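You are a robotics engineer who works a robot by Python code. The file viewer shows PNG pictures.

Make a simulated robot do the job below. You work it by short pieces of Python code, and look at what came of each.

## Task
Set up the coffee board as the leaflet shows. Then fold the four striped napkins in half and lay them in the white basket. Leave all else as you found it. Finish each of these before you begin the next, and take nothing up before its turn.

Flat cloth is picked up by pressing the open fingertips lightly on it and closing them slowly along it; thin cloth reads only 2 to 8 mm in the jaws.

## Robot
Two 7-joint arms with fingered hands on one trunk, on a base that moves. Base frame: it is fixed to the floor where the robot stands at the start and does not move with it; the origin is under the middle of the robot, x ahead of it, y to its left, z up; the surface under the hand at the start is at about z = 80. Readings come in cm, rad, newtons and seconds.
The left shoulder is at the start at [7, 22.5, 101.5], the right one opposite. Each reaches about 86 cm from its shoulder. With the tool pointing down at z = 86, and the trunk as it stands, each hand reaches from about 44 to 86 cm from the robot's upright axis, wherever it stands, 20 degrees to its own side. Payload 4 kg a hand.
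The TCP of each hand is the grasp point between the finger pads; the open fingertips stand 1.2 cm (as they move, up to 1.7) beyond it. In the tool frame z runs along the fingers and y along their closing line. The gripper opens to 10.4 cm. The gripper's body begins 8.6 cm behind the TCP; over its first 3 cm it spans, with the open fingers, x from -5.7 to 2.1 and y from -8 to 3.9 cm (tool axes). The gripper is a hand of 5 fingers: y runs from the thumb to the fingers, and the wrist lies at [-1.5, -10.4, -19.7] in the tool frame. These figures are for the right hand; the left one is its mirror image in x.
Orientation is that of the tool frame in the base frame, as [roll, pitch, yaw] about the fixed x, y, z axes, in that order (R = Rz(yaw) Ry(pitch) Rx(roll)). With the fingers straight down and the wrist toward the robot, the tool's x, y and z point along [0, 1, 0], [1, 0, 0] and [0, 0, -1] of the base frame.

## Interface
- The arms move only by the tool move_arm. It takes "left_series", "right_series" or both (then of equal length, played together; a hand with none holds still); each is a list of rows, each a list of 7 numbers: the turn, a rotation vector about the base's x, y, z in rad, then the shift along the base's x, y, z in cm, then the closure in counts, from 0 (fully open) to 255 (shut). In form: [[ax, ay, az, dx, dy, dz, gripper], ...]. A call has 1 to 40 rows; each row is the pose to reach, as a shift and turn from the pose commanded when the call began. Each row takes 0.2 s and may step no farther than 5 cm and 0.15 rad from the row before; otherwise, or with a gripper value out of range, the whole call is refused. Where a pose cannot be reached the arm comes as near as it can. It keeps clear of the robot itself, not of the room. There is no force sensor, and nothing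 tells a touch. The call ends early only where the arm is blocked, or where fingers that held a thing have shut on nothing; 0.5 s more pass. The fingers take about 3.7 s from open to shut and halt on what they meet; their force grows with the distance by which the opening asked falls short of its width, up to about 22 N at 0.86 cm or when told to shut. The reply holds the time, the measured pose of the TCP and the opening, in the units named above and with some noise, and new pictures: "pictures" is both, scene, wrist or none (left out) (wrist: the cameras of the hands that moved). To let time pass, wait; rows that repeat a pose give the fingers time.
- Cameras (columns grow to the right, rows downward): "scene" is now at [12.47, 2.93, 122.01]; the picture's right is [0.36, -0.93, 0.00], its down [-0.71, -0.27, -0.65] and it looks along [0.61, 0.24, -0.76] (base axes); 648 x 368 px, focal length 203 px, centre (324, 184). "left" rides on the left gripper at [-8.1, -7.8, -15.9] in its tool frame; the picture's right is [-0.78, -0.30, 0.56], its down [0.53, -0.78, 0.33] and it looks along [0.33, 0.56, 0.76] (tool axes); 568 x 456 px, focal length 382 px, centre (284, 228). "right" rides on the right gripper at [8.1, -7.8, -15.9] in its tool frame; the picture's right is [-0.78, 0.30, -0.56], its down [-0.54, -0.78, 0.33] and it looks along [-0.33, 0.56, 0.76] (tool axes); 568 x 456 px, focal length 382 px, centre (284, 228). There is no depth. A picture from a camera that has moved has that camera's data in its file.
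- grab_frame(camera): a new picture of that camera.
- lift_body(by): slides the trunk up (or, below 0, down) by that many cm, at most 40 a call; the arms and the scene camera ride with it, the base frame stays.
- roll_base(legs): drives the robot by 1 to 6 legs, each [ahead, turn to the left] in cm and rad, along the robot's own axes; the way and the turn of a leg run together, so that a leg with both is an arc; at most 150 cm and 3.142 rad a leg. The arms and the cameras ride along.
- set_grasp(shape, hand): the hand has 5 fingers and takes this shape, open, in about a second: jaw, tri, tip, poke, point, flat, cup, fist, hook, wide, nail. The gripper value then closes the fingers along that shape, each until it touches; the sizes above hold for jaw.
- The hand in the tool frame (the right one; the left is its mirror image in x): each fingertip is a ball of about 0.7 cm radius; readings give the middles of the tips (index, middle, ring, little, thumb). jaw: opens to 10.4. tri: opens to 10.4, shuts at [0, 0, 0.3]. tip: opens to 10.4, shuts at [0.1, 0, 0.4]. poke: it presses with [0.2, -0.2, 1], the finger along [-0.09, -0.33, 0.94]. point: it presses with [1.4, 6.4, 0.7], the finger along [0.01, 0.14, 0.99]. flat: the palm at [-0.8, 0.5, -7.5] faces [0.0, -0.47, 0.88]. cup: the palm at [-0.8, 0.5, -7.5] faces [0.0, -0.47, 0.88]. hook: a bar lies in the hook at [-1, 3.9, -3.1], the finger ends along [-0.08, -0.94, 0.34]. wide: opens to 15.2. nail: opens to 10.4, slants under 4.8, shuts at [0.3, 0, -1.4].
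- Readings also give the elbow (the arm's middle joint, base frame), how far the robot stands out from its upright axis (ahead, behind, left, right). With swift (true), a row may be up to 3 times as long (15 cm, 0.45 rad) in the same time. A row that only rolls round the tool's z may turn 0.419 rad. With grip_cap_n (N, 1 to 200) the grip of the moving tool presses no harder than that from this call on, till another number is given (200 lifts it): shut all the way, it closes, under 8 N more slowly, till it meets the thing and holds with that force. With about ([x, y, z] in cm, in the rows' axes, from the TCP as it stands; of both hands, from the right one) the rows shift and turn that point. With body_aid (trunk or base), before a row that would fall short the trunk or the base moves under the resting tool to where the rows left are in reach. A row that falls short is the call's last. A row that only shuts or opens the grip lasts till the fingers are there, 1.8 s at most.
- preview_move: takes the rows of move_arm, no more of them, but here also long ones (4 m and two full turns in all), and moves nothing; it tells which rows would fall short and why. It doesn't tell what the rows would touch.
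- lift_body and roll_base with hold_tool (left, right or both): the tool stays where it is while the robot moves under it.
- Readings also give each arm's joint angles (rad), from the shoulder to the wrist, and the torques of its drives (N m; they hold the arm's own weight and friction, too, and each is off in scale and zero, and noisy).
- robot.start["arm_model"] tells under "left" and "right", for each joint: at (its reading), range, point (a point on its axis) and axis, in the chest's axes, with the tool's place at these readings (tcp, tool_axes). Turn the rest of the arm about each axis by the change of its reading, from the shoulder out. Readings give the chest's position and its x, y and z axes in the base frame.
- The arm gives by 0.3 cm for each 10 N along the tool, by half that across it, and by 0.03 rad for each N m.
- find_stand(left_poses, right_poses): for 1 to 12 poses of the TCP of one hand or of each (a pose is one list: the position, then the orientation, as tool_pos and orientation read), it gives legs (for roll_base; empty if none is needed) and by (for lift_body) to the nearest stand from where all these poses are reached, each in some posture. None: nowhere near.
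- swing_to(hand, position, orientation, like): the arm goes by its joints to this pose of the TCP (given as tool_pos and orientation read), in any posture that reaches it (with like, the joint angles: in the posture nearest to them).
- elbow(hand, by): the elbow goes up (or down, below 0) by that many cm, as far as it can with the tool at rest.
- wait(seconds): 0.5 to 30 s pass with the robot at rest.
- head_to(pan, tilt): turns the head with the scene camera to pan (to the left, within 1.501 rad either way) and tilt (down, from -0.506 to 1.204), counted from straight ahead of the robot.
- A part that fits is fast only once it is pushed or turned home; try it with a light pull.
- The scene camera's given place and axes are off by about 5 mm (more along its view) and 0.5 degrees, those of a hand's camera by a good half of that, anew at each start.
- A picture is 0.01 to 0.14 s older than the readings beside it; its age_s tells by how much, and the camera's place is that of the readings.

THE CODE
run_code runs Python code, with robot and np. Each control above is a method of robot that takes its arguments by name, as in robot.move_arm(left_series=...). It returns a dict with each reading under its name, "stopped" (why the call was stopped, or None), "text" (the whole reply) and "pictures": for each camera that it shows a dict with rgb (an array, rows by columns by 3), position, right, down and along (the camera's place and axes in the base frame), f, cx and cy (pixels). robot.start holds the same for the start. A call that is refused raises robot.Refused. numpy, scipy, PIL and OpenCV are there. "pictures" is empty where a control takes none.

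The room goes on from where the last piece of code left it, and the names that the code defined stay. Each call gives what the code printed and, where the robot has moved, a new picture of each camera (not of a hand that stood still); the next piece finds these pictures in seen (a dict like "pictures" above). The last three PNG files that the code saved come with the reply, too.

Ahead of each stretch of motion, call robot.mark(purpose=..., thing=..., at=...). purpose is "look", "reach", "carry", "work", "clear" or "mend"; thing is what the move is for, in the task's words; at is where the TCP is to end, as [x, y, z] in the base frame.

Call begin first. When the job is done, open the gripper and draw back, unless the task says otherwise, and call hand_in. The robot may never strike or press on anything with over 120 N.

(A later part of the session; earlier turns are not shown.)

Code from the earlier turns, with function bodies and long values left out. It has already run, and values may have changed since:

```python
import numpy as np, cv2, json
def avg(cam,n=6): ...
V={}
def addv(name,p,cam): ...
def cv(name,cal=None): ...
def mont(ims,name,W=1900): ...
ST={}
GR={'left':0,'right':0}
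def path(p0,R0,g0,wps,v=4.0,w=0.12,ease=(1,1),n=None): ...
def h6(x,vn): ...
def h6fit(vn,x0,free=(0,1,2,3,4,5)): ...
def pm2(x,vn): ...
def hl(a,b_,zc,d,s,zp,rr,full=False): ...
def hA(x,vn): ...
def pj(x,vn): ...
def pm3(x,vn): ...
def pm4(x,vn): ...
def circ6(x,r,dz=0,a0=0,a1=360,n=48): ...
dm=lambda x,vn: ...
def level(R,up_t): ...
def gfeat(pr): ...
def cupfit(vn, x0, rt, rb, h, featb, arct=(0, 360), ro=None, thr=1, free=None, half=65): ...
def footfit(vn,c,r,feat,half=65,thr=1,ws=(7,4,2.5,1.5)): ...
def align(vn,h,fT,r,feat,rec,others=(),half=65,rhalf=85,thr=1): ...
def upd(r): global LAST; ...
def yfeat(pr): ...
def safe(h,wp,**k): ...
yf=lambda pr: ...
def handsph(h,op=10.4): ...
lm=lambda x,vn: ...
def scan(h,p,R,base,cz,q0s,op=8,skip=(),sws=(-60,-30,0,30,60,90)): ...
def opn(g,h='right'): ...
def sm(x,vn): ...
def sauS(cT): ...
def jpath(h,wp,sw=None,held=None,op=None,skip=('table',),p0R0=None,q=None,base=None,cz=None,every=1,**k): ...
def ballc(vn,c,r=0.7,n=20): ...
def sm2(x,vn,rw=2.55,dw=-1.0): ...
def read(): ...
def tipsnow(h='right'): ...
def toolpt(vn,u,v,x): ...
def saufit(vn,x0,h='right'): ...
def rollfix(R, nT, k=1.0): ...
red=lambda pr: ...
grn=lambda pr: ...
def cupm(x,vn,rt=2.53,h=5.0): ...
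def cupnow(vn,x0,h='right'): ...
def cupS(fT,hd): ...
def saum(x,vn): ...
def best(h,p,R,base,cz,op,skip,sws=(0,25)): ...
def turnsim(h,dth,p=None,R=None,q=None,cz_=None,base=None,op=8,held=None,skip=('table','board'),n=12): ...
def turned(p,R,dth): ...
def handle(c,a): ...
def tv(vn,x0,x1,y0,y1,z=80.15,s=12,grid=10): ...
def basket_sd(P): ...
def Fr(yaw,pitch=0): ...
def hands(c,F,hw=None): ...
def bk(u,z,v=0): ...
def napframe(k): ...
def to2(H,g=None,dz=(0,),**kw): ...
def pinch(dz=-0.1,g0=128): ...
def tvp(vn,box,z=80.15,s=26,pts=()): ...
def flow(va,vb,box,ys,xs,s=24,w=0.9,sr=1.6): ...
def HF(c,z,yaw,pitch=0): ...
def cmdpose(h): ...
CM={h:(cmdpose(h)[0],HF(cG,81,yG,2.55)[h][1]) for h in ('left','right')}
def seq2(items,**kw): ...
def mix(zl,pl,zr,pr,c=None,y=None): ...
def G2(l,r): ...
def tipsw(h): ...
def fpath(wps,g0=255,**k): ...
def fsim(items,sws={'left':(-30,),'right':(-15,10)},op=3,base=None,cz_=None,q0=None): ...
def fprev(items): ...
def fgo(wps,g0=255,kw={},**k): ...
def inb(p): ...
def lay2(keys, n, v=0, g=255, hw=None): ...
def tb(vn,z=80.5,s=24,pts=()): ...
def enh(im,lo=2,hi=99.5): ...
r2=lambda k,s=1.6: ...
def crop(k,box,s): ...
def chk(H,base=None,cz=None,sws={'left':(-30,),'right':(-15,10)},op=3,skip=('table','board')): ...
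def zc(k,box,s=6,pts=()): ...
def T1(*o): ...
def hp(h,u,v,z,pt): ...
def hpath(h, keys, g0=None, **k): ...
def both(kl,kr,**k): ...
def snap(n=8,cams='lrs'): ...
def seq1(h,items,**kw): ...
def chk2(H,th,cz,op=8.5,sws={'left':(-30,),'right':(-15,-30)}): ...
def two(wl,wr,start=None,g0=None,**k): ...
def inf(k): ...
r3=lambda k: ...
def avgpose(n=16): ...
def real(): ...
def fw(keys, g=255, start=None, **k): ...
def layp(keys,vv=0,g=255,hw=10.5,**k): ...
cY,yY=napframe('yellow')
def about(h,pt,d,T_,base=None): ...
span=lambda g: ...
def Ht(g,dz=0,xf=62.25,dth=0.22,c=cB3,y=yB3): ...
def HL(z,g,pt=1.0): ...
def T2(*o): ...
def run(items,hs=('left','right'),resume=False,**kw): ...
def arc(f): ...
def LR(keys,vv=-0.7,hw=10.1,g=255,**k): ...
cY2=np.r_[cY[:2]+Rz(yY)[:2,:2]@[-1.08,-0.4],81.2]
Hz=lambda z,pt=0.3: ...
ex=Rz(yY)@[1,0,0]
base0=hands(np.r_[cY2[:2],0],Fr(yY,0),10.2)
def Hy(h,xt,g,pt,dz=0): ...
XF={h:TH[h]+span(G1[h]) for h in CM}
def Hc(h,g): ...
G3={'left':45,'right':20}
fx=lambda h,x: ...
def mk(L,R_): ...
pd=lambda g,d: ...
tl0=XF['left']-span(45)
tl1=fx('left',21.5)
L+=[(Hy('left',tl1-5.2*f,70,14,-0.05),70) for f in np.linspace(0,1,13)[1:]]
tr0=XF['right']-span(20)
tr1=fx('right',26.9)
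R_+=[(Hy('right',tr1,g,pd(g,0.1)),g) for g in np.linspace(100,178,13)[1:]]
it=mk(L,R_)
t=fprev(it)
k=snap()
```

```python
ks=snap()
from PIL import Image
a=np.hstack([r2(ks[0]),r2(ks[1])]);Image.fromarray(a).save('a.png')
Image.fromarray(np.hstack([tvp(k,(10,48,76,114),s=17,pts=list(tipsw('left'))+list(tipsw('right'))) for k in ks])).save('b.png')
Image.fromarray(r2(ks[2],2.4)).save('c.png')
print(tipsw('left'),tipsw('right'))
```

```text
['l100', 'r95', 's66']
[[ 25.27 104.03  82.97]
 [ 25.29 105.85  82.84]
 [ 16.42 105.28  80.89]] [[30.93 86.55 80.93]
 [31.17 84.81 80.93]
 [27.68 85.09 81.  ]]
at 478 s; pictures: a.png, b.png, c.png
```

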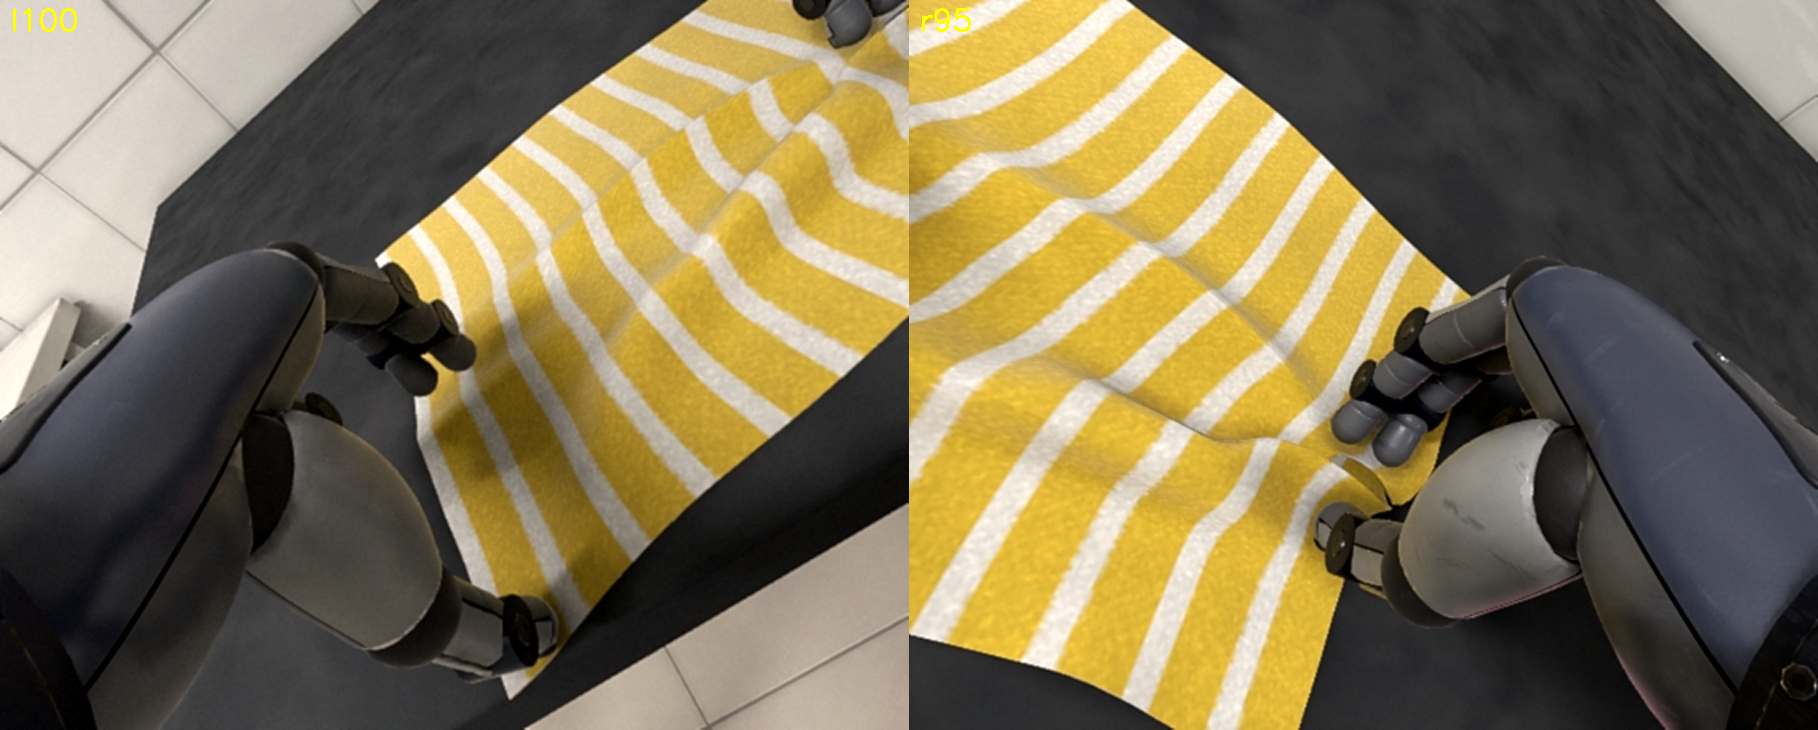

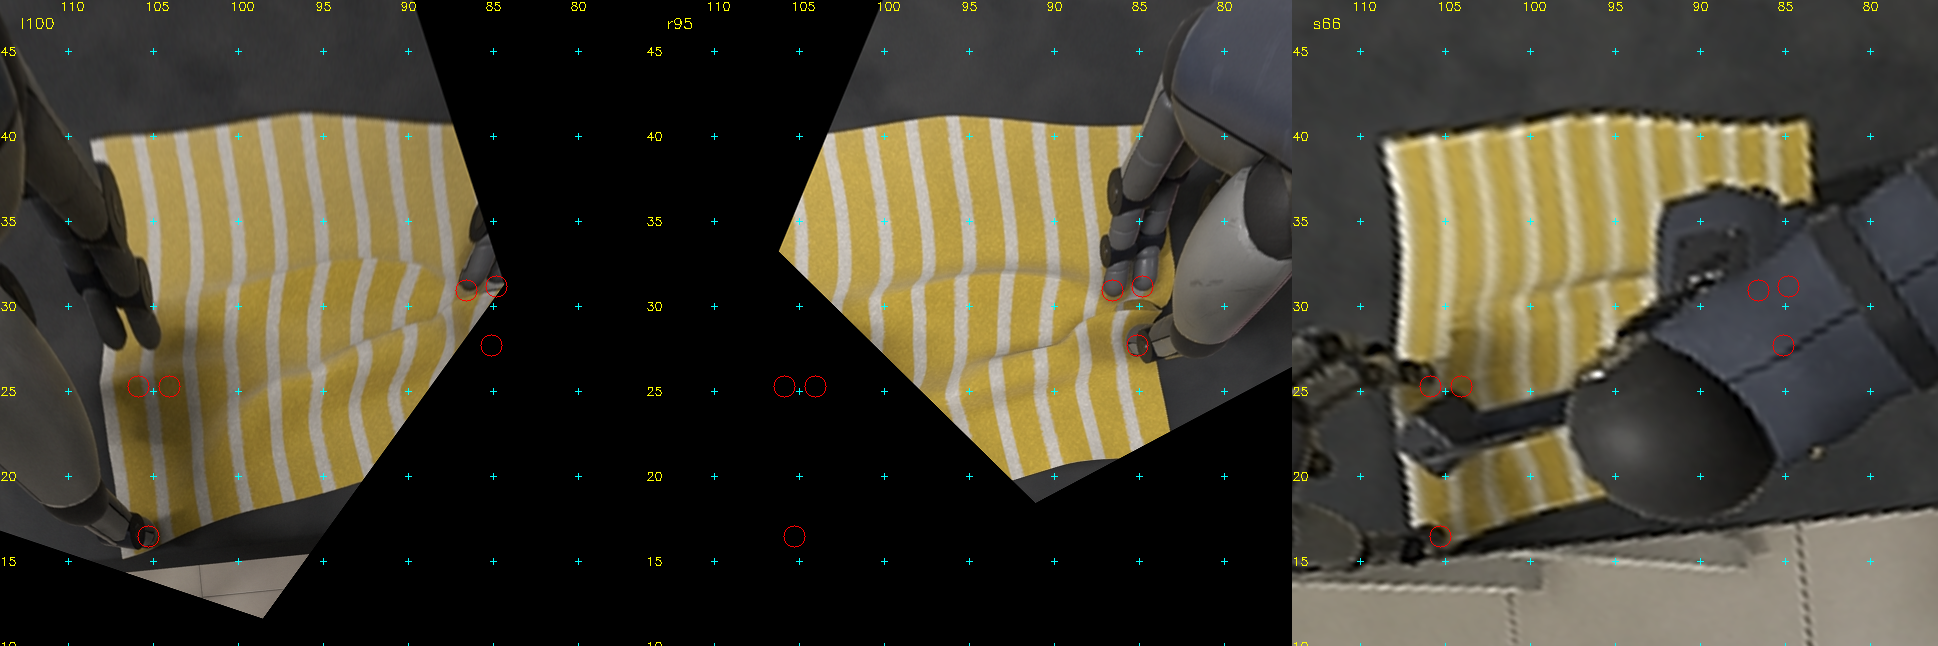

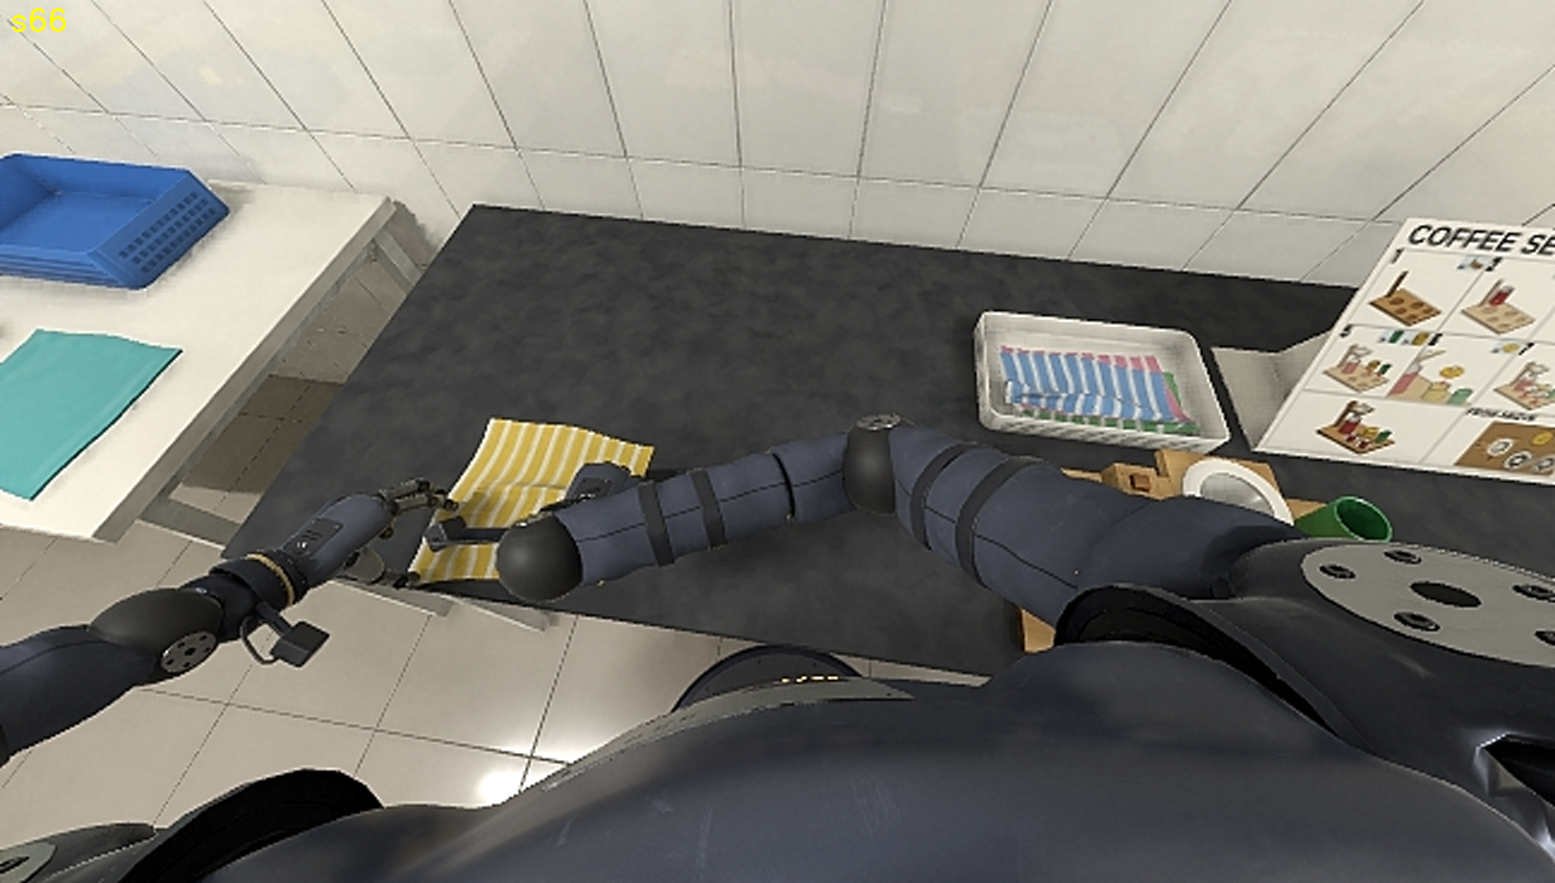

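```python
Image.fromarray(zc('r95',(170,210,370,400),6)).save('a.png')
Image.fromarray(zc('l100',(400,0,568,160),6)).save('b.png')
print(ST['right_gripper_width'],ST['right_joint angles'],ST['right_elbow'])
```

```text
2.3 [0.81, -0.143, -1.604, 1.606, 0.159, -1.834, 1.89] [35.5, 53.8, 98.9]
at 478 s; pictures: a.png, b.png
```

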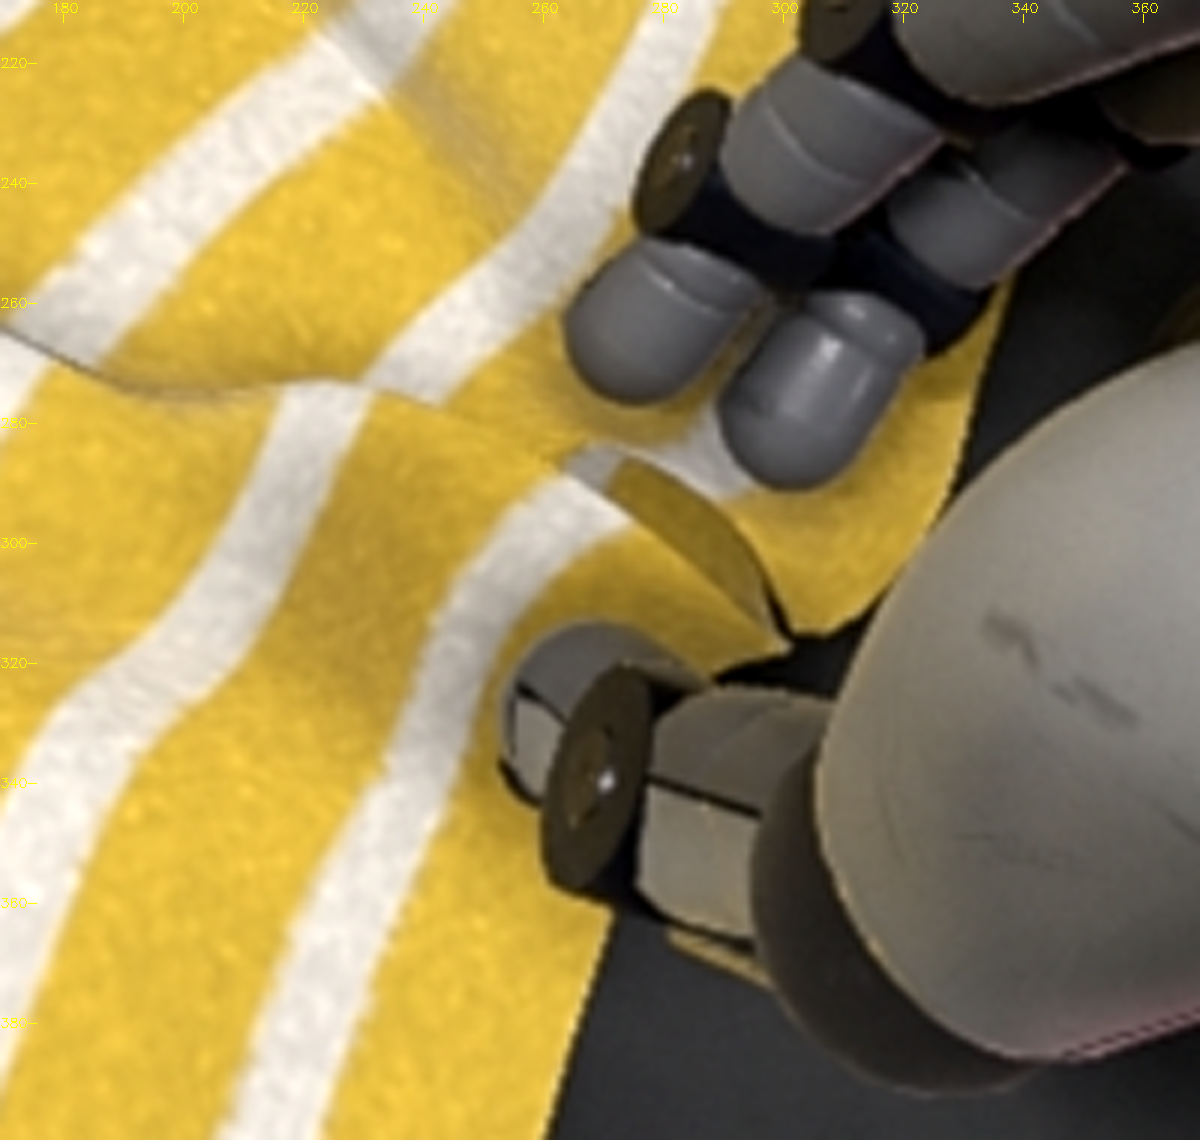

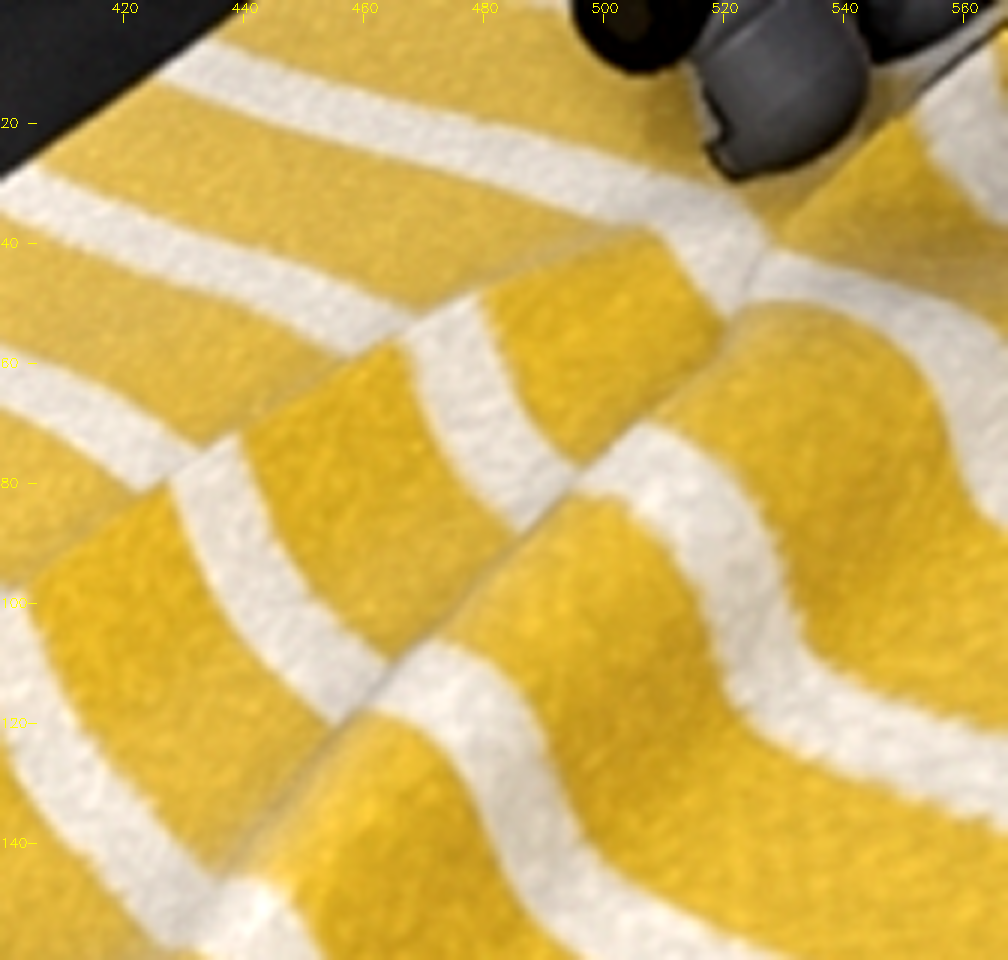

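```python
robot.mark(purpose='reach',thing='yellow striped napkin',at=[30.2,85.4,81.1])
p0,R0=CM['right'];Rm=hands([0,0,0],Fr(yY,-1.5))['right'][1];R1=hands([0,0,0],Fr(yY,0.3))['right'][1]
it=[]
for g,dx,dz,R in [(196,0.1,0.03,Rm),(208,0.3,0.05,Rm),(218,0.55,0.05,Rm),(228,0.75,0.03,Rm),(240,0.95,0,R1),(255,1.0,0,R1),(255,1.0,0,R1)]:
    it.append(({'right':(p0+ex*dx+[0,0,dz],R)},{'right':g}))
seq1('right',it)
print(tipsw('right'))
ks=snap()
Image.fromarray(np.hstack([r2(ks[0]),r2(ks[1])])).save('a.png')
Image.fromarray(np.hstack([tvp(k,(10,48,76,114),s=17,pts=list(tipsw('left'))+list(tipsw('right'))) for k in ks])).save('b.png')
Image.fromarray(zc(ks[1],(170,210,370,400),5)).save('c.png')
```

```text
NOTE ["right joints allow a turn about the tool's z of: [0.524, -1.745]"]
right off [-0.11 -0.05  0.18] [-0.    0.09  0.01] w 0.94 t 480.0
[[31.09 86.46 80.91]
 [31.33 84.89 81.01]
 [29.6  85.54 81.22]]
['l101', 'r96', 's67']
at 480 s; pictures: scene, right, left, a.png, b.png, c.png
```

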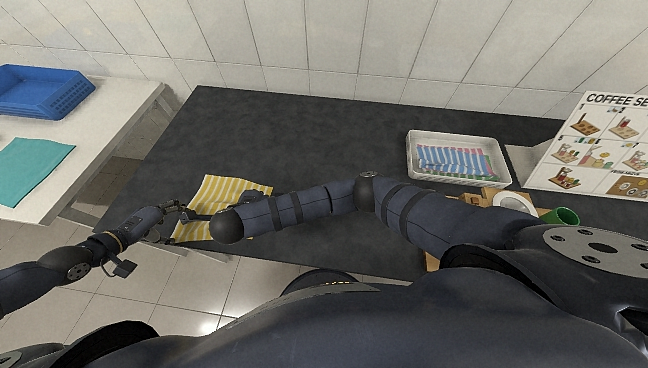

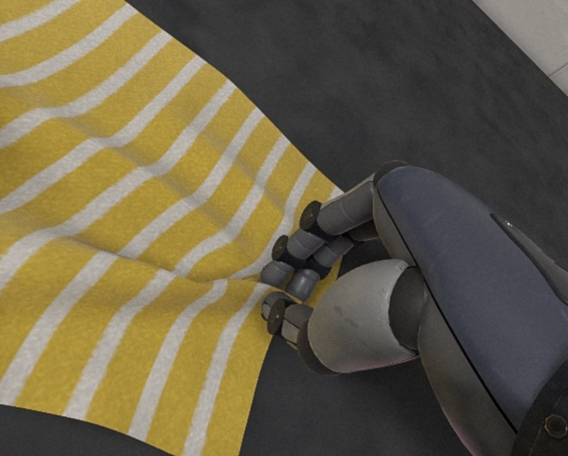

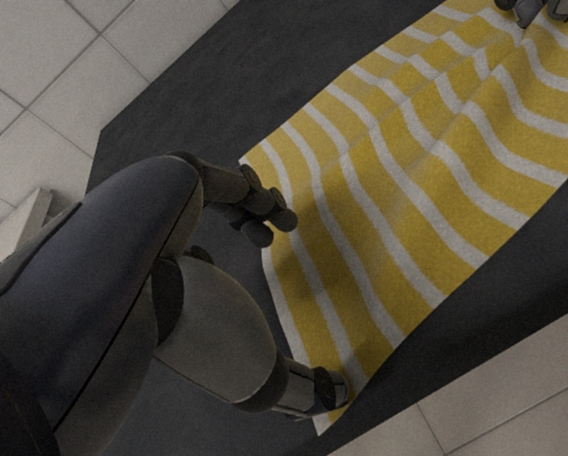

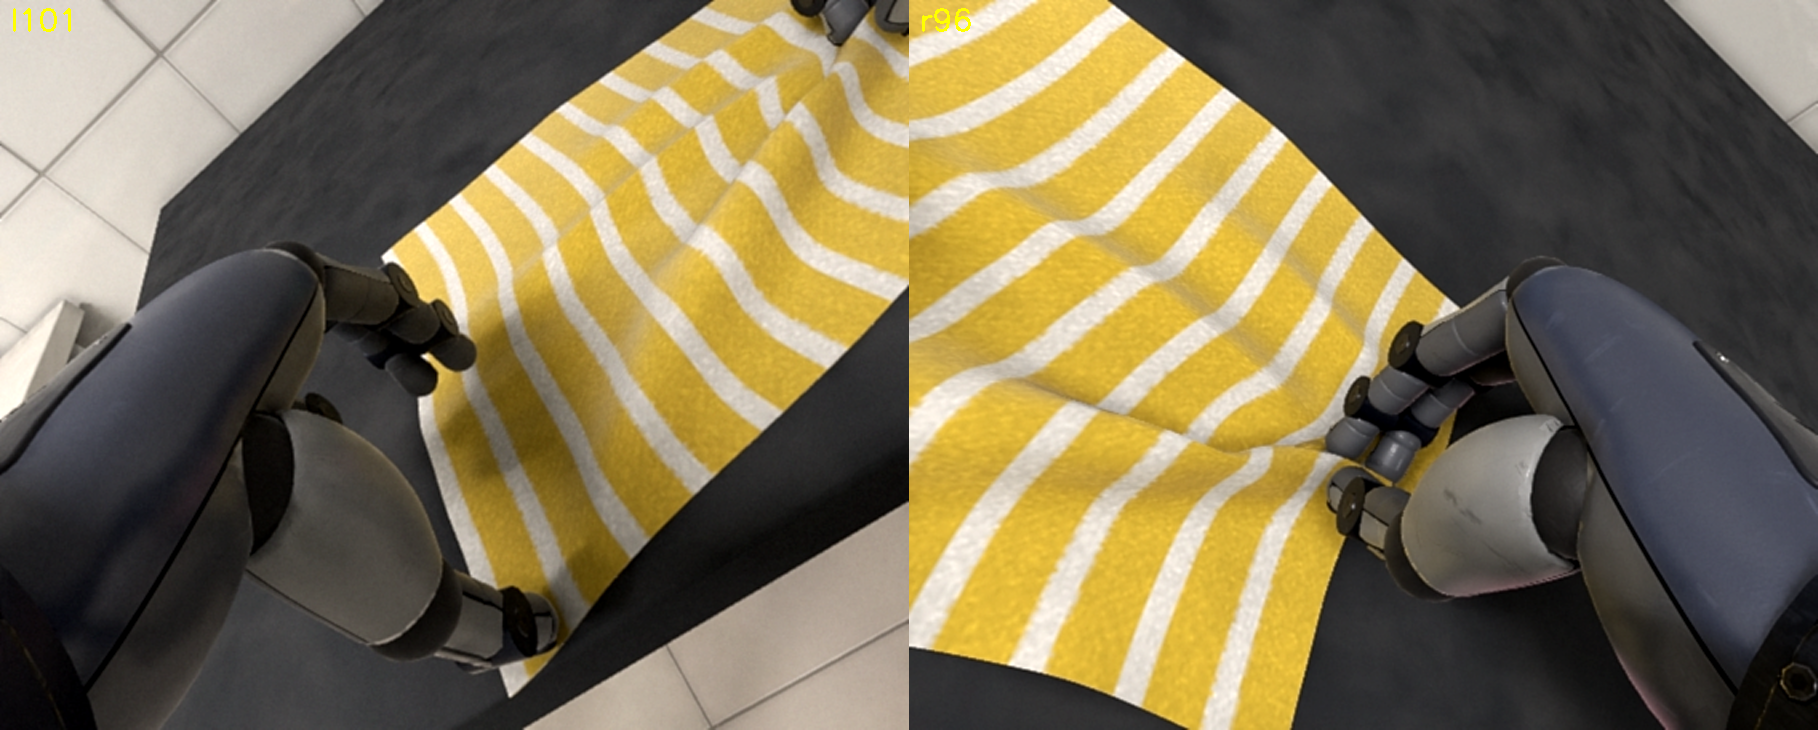

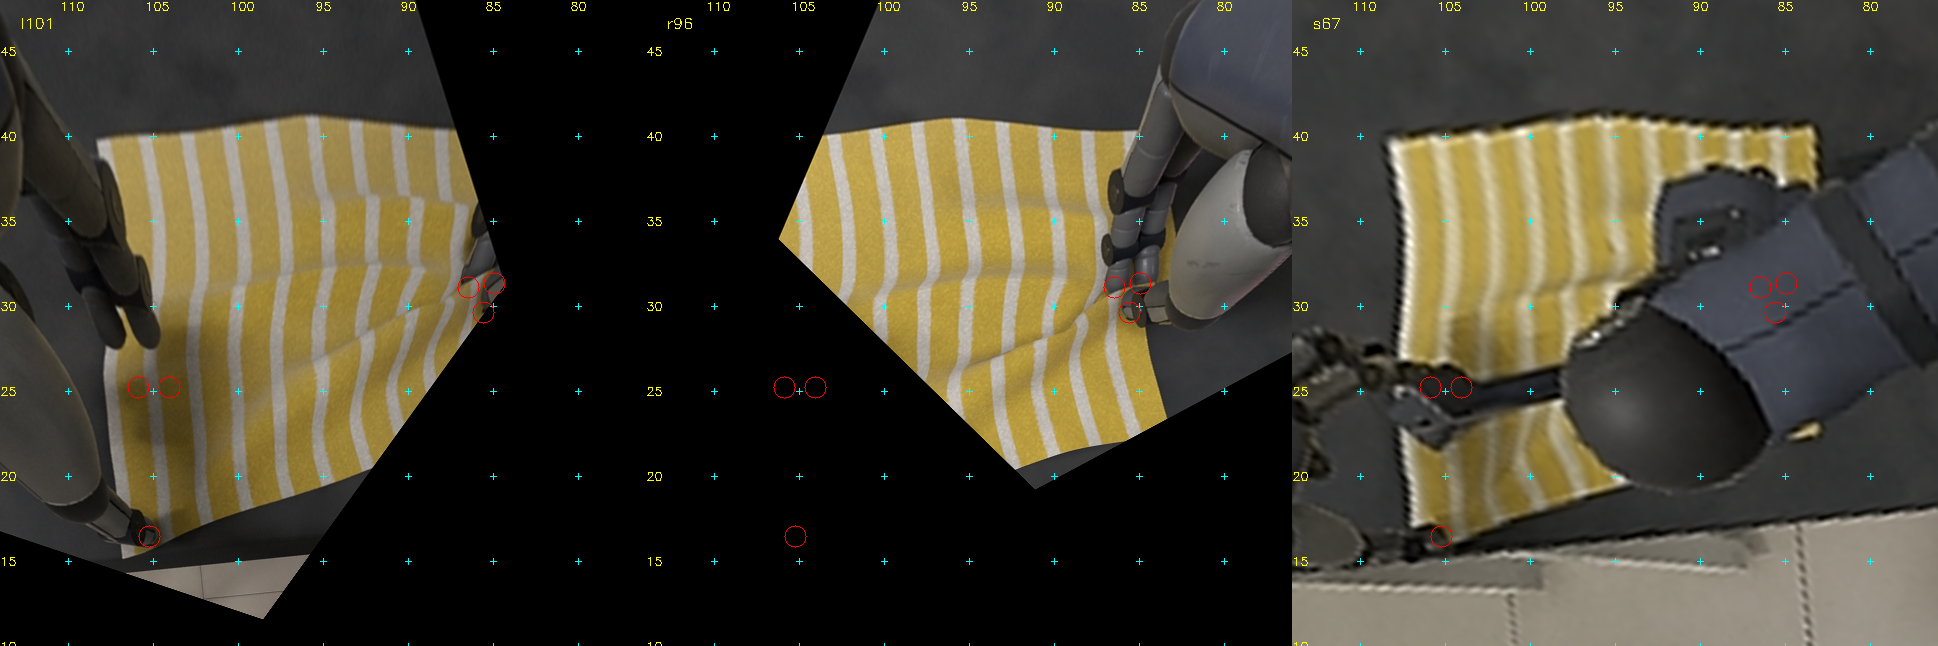

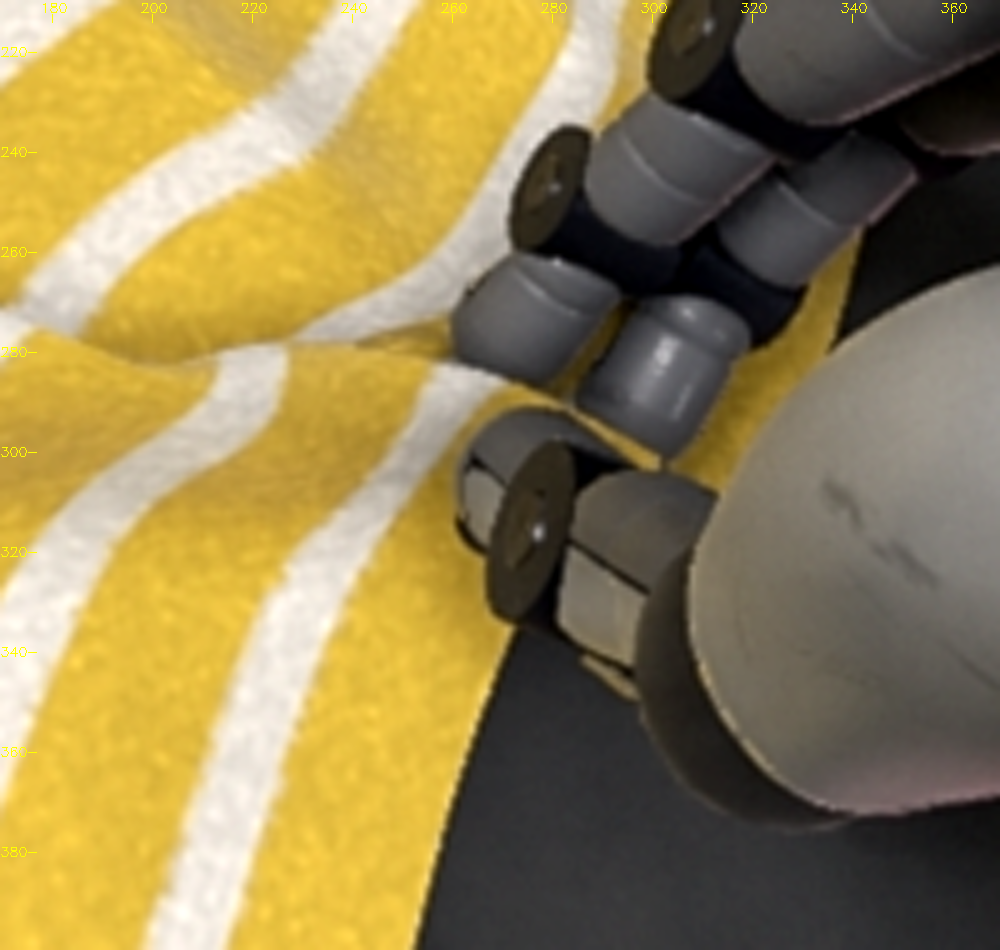

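```python
robot.mark(purpose='work',thing='yellow striped napkin',at=[30.0,86.0,85.5])
pR,RR=CM['right'];pL,RL=CM['left']
RL0=hands([0,0,0],Fr(yY,1))['left'][1]
it=two([(pL+[0.3,0,1.5],RL,70),(np.array([27.3,105.3,85.0]),RL0,70)],[(pR+[0,0.1,1.0],RR,255),(pR+[-0.2,0.6,4.4],RR,255)],v=1.0,w=0.06)
print(len(it));run(it)
ks=snap()
Image.fromarray(np.hstack([r2(ks[0]),r2(ks[1])])).save('a.png')
Image.fromarray(np.hstack([tvp(k,(10,48,76,114),s=17,pts=list(tipsw('left'))+list(tipsw('right'))) for k in ks])).save('b.png')
Image.fromarray(zc(ks[1],(170,210,370,400),5)).save('c.png')
```

```text
10
NOTE ["left joints allow a turn about the tool's z of: [3.142, 0.0]", "right joints allow a turn about the tool's z of: [0.175, -1.745]"]
w [7.52, 0.83] off [array([ 0.02, -0.05,  0.05]), array([ 0.04, -0.  ,  0.02])] t 482.3
['l102', 'r97', 's68']
at 482 s; pictures: scene, right, left, a.png, b.png, c.png
```

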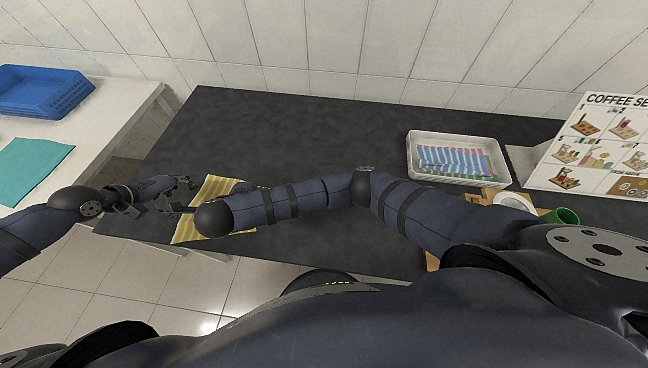

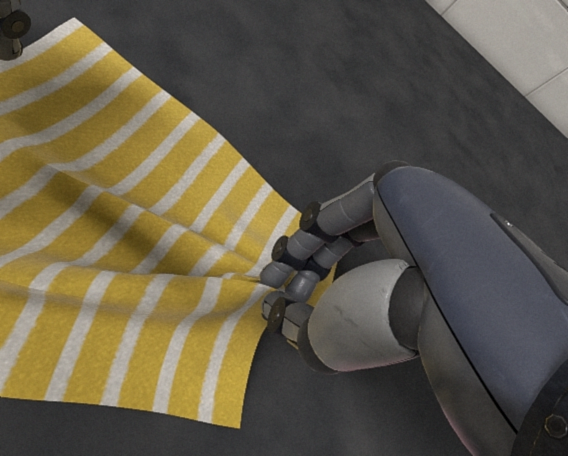

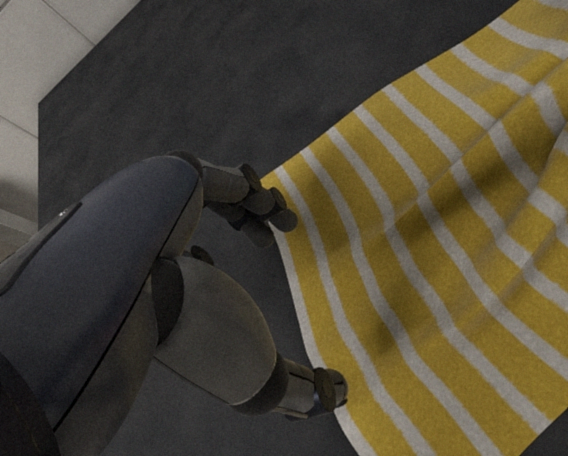

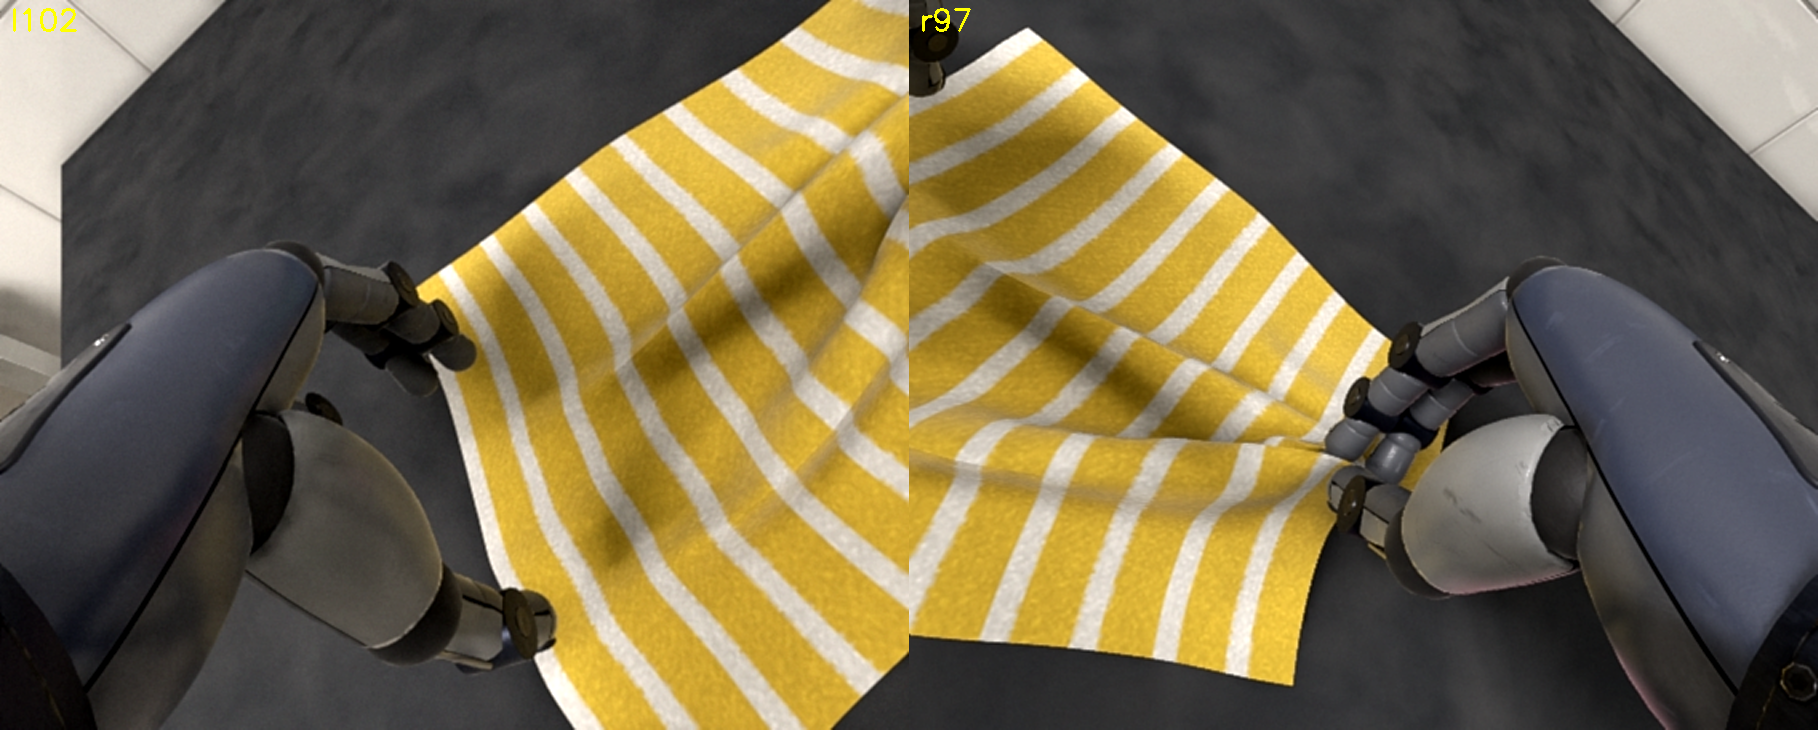

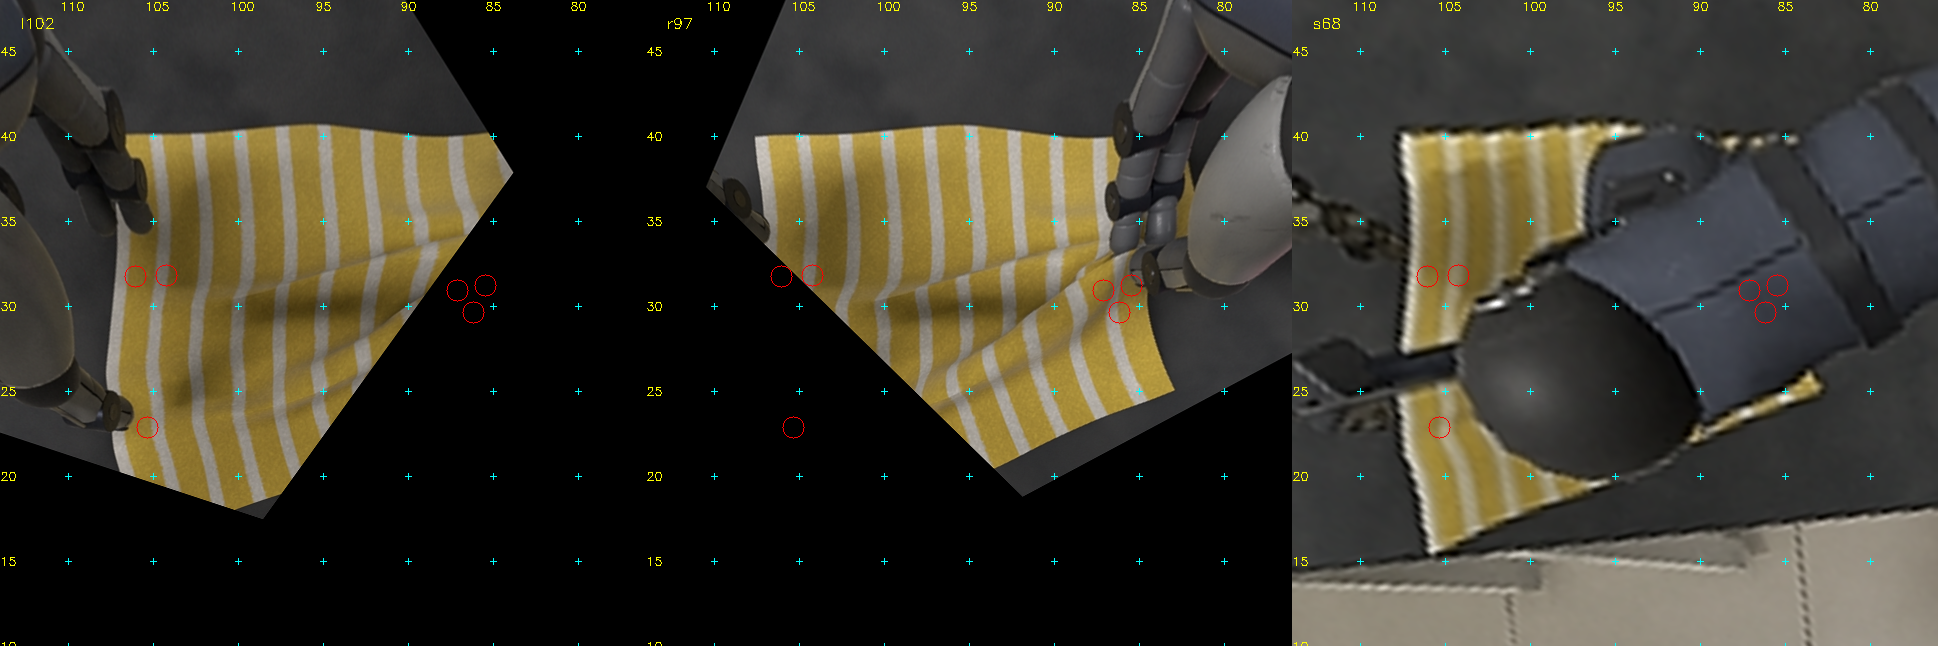

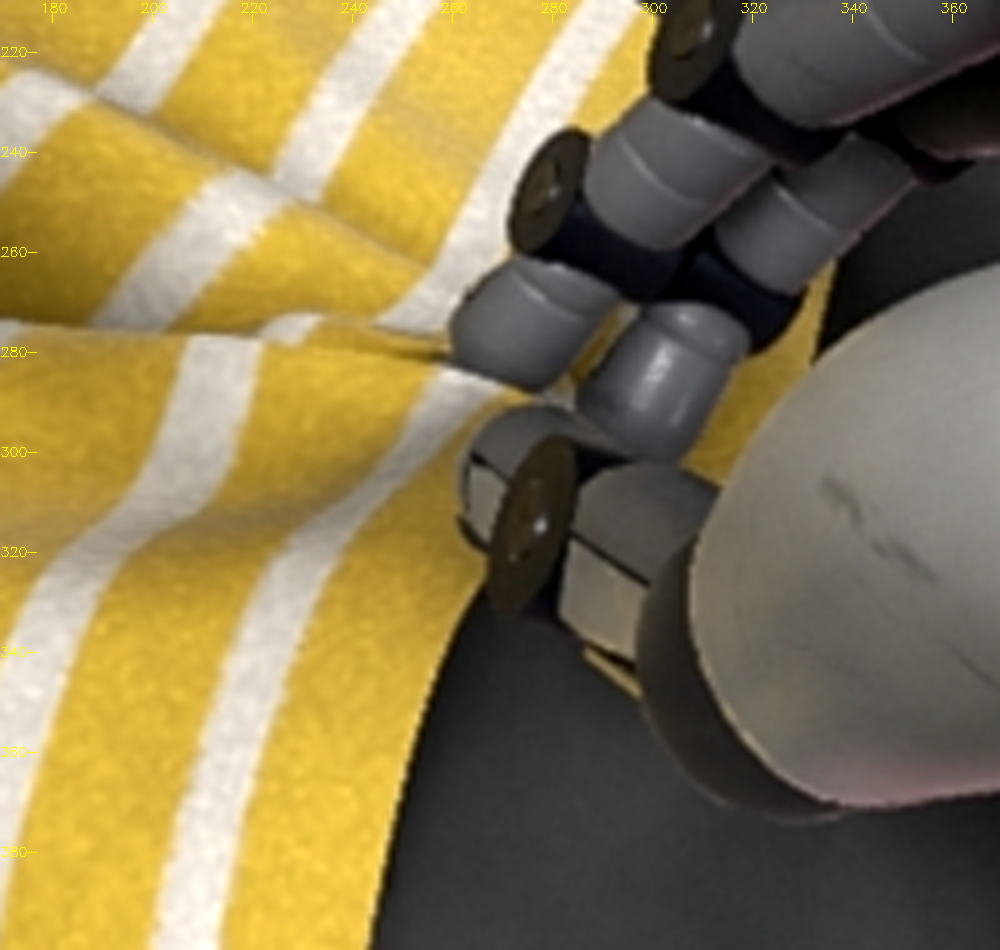

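```python
Image.fromarray(zc('l102',(230,100,520,456),3.2)).save('a.png')
Image.fromarray(np.hstack([tvp(k,(13,43,95,111),s=32) for k in ['l102','l101','s68']])).save('b.png')
for k in ['l102','l101','r97','s68']: print(k,np.round(cv(k)['position'],1))
print(ST['left_joint angles'],ST['right_joint angles'])
```

```text
l102 [ 19.1  99.2 101.4]
l101 [ 9.1 98.7 96.3]
r97 [ 20.9  91.4 102.3]
s68 [ 12.3  58.8 140.7]
[0.456, 1.403, -0.901, 1.937, 1.321, -0.562, 0.047] [0.857, -0.157, -1.52, 1.655, 0.206, -1.906, 1.829]
at 482 s; pictures: a.png, b.png
```

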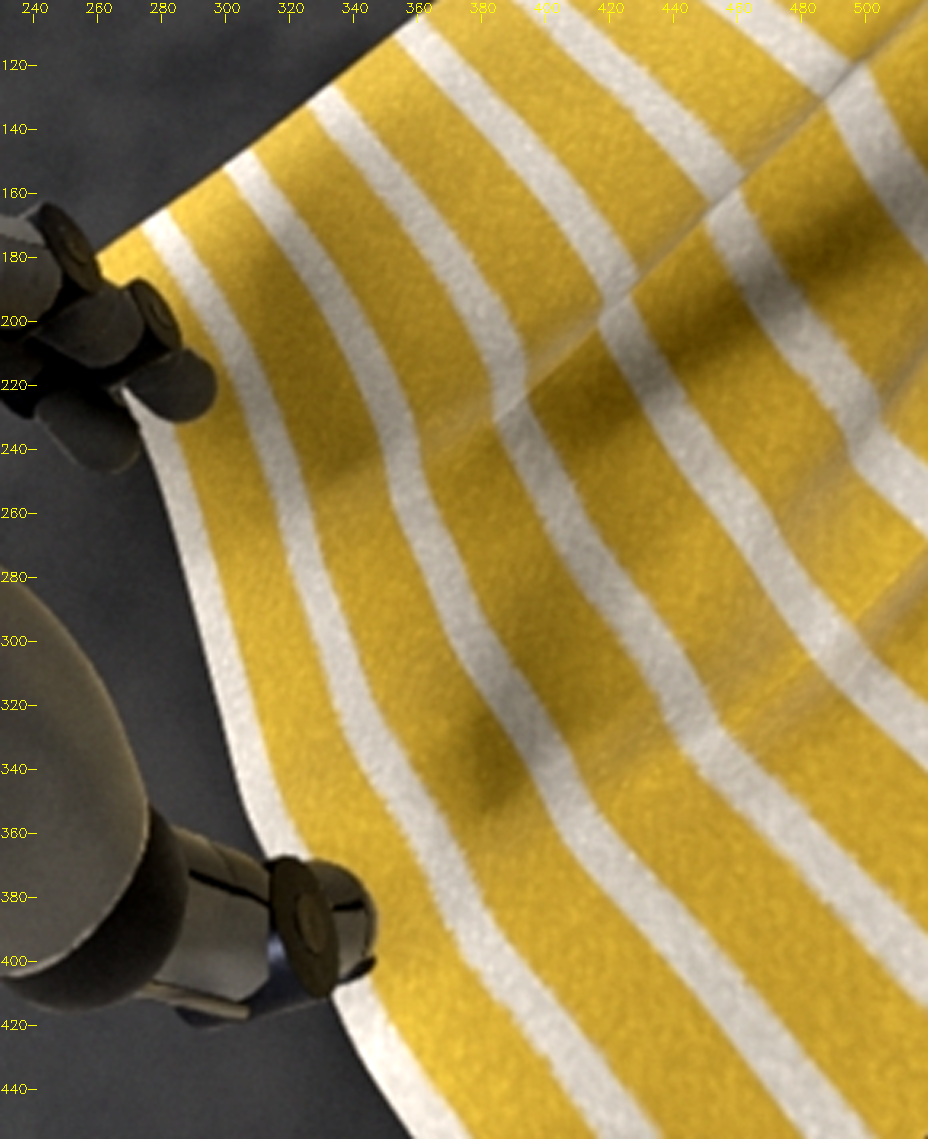

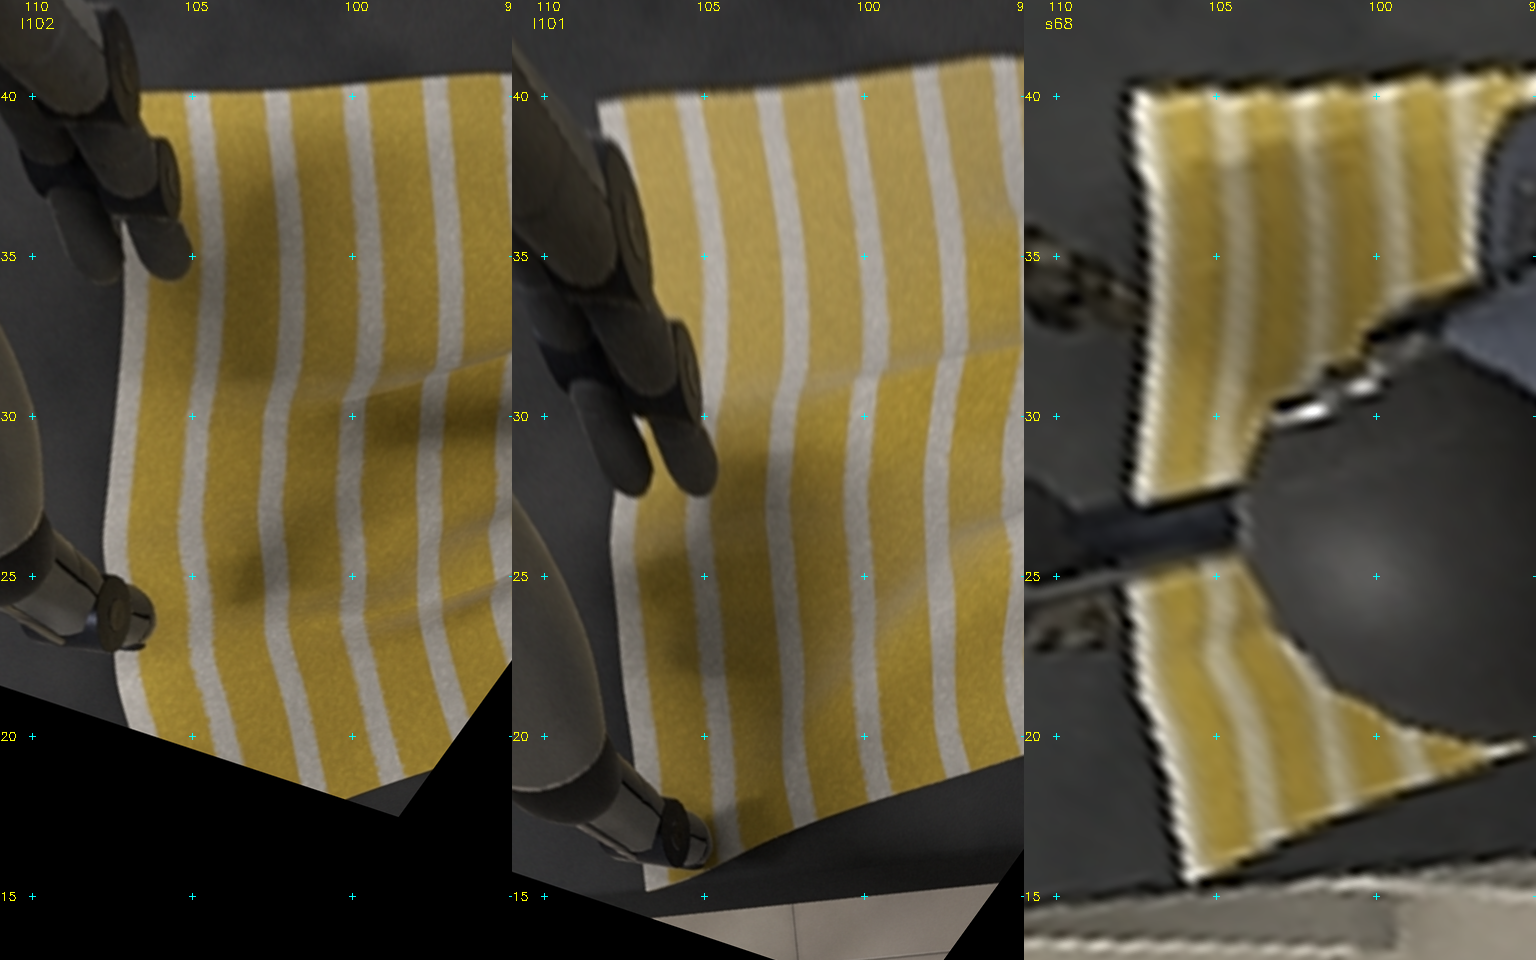

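```python
robot.mark(purpose='reach',thing='yellow striped napkin',at=[26.0,105.0,81.1])
base0['left']=(np.array([29.6,105.25,0.]),base0['left'][1])
tl=fx('left',24.6);g0=134
print(span(g0))
P0=Hy('left',tl,g0,0.3,1.2);P1=Hy('left',tl,g0,0.3,0)
tr=path(*CM['left'],GR['left'],[(*P0,g0)],v=0.8,w=0.06)
it=[({'left':(a[0],a[1])},{'left':int(round(a[2]))}) for a in tr]
it+=[({'left':Hy('left',tl,g0,0.3,dz)},{'left':g0}) for dz in (0.7,0.3,0.05,0,0)]
it+=[({'left':Hy('left',tl,g,0.3,0)},{'left':g}) for g in (142,150,158,166,174,182,190,198)]
print(len(it))
seq1('left',it)
print(tipsw('left'),ST['right_gripper_width'])
ks=snap()
Image.fromarray(np.hstack([r2(ks[0]),r2(ks[1])])).save('a.png')
Image.fromarray(np.hstack([tvp(k,(10,48,76,114),s=17,pts=list(tipsw('left'))+list(tipsw('right'))) for k in ks])).save('b.png')
Image.fromarray(zc(ks[0],(200,200,420,400),5)).save('c.png')
```

```text
6.4542
19
NOTE ["left joints allow a turn about the tool's z of: [0.0, 0.0]"]
left off [ 0.03 -0.08  0.06] [-0.25 -0.07  0.09] w 2.23 t 486.7
[[ 28.14 104.04  80.97]
 [ 28.19 105.78  80.79]
 [ 25.27 104.93  81.  ]] 0.83
['l103', 'r98', 's69']
at 487 s; pictures: scene, left, a.png, b.png, c.png
```

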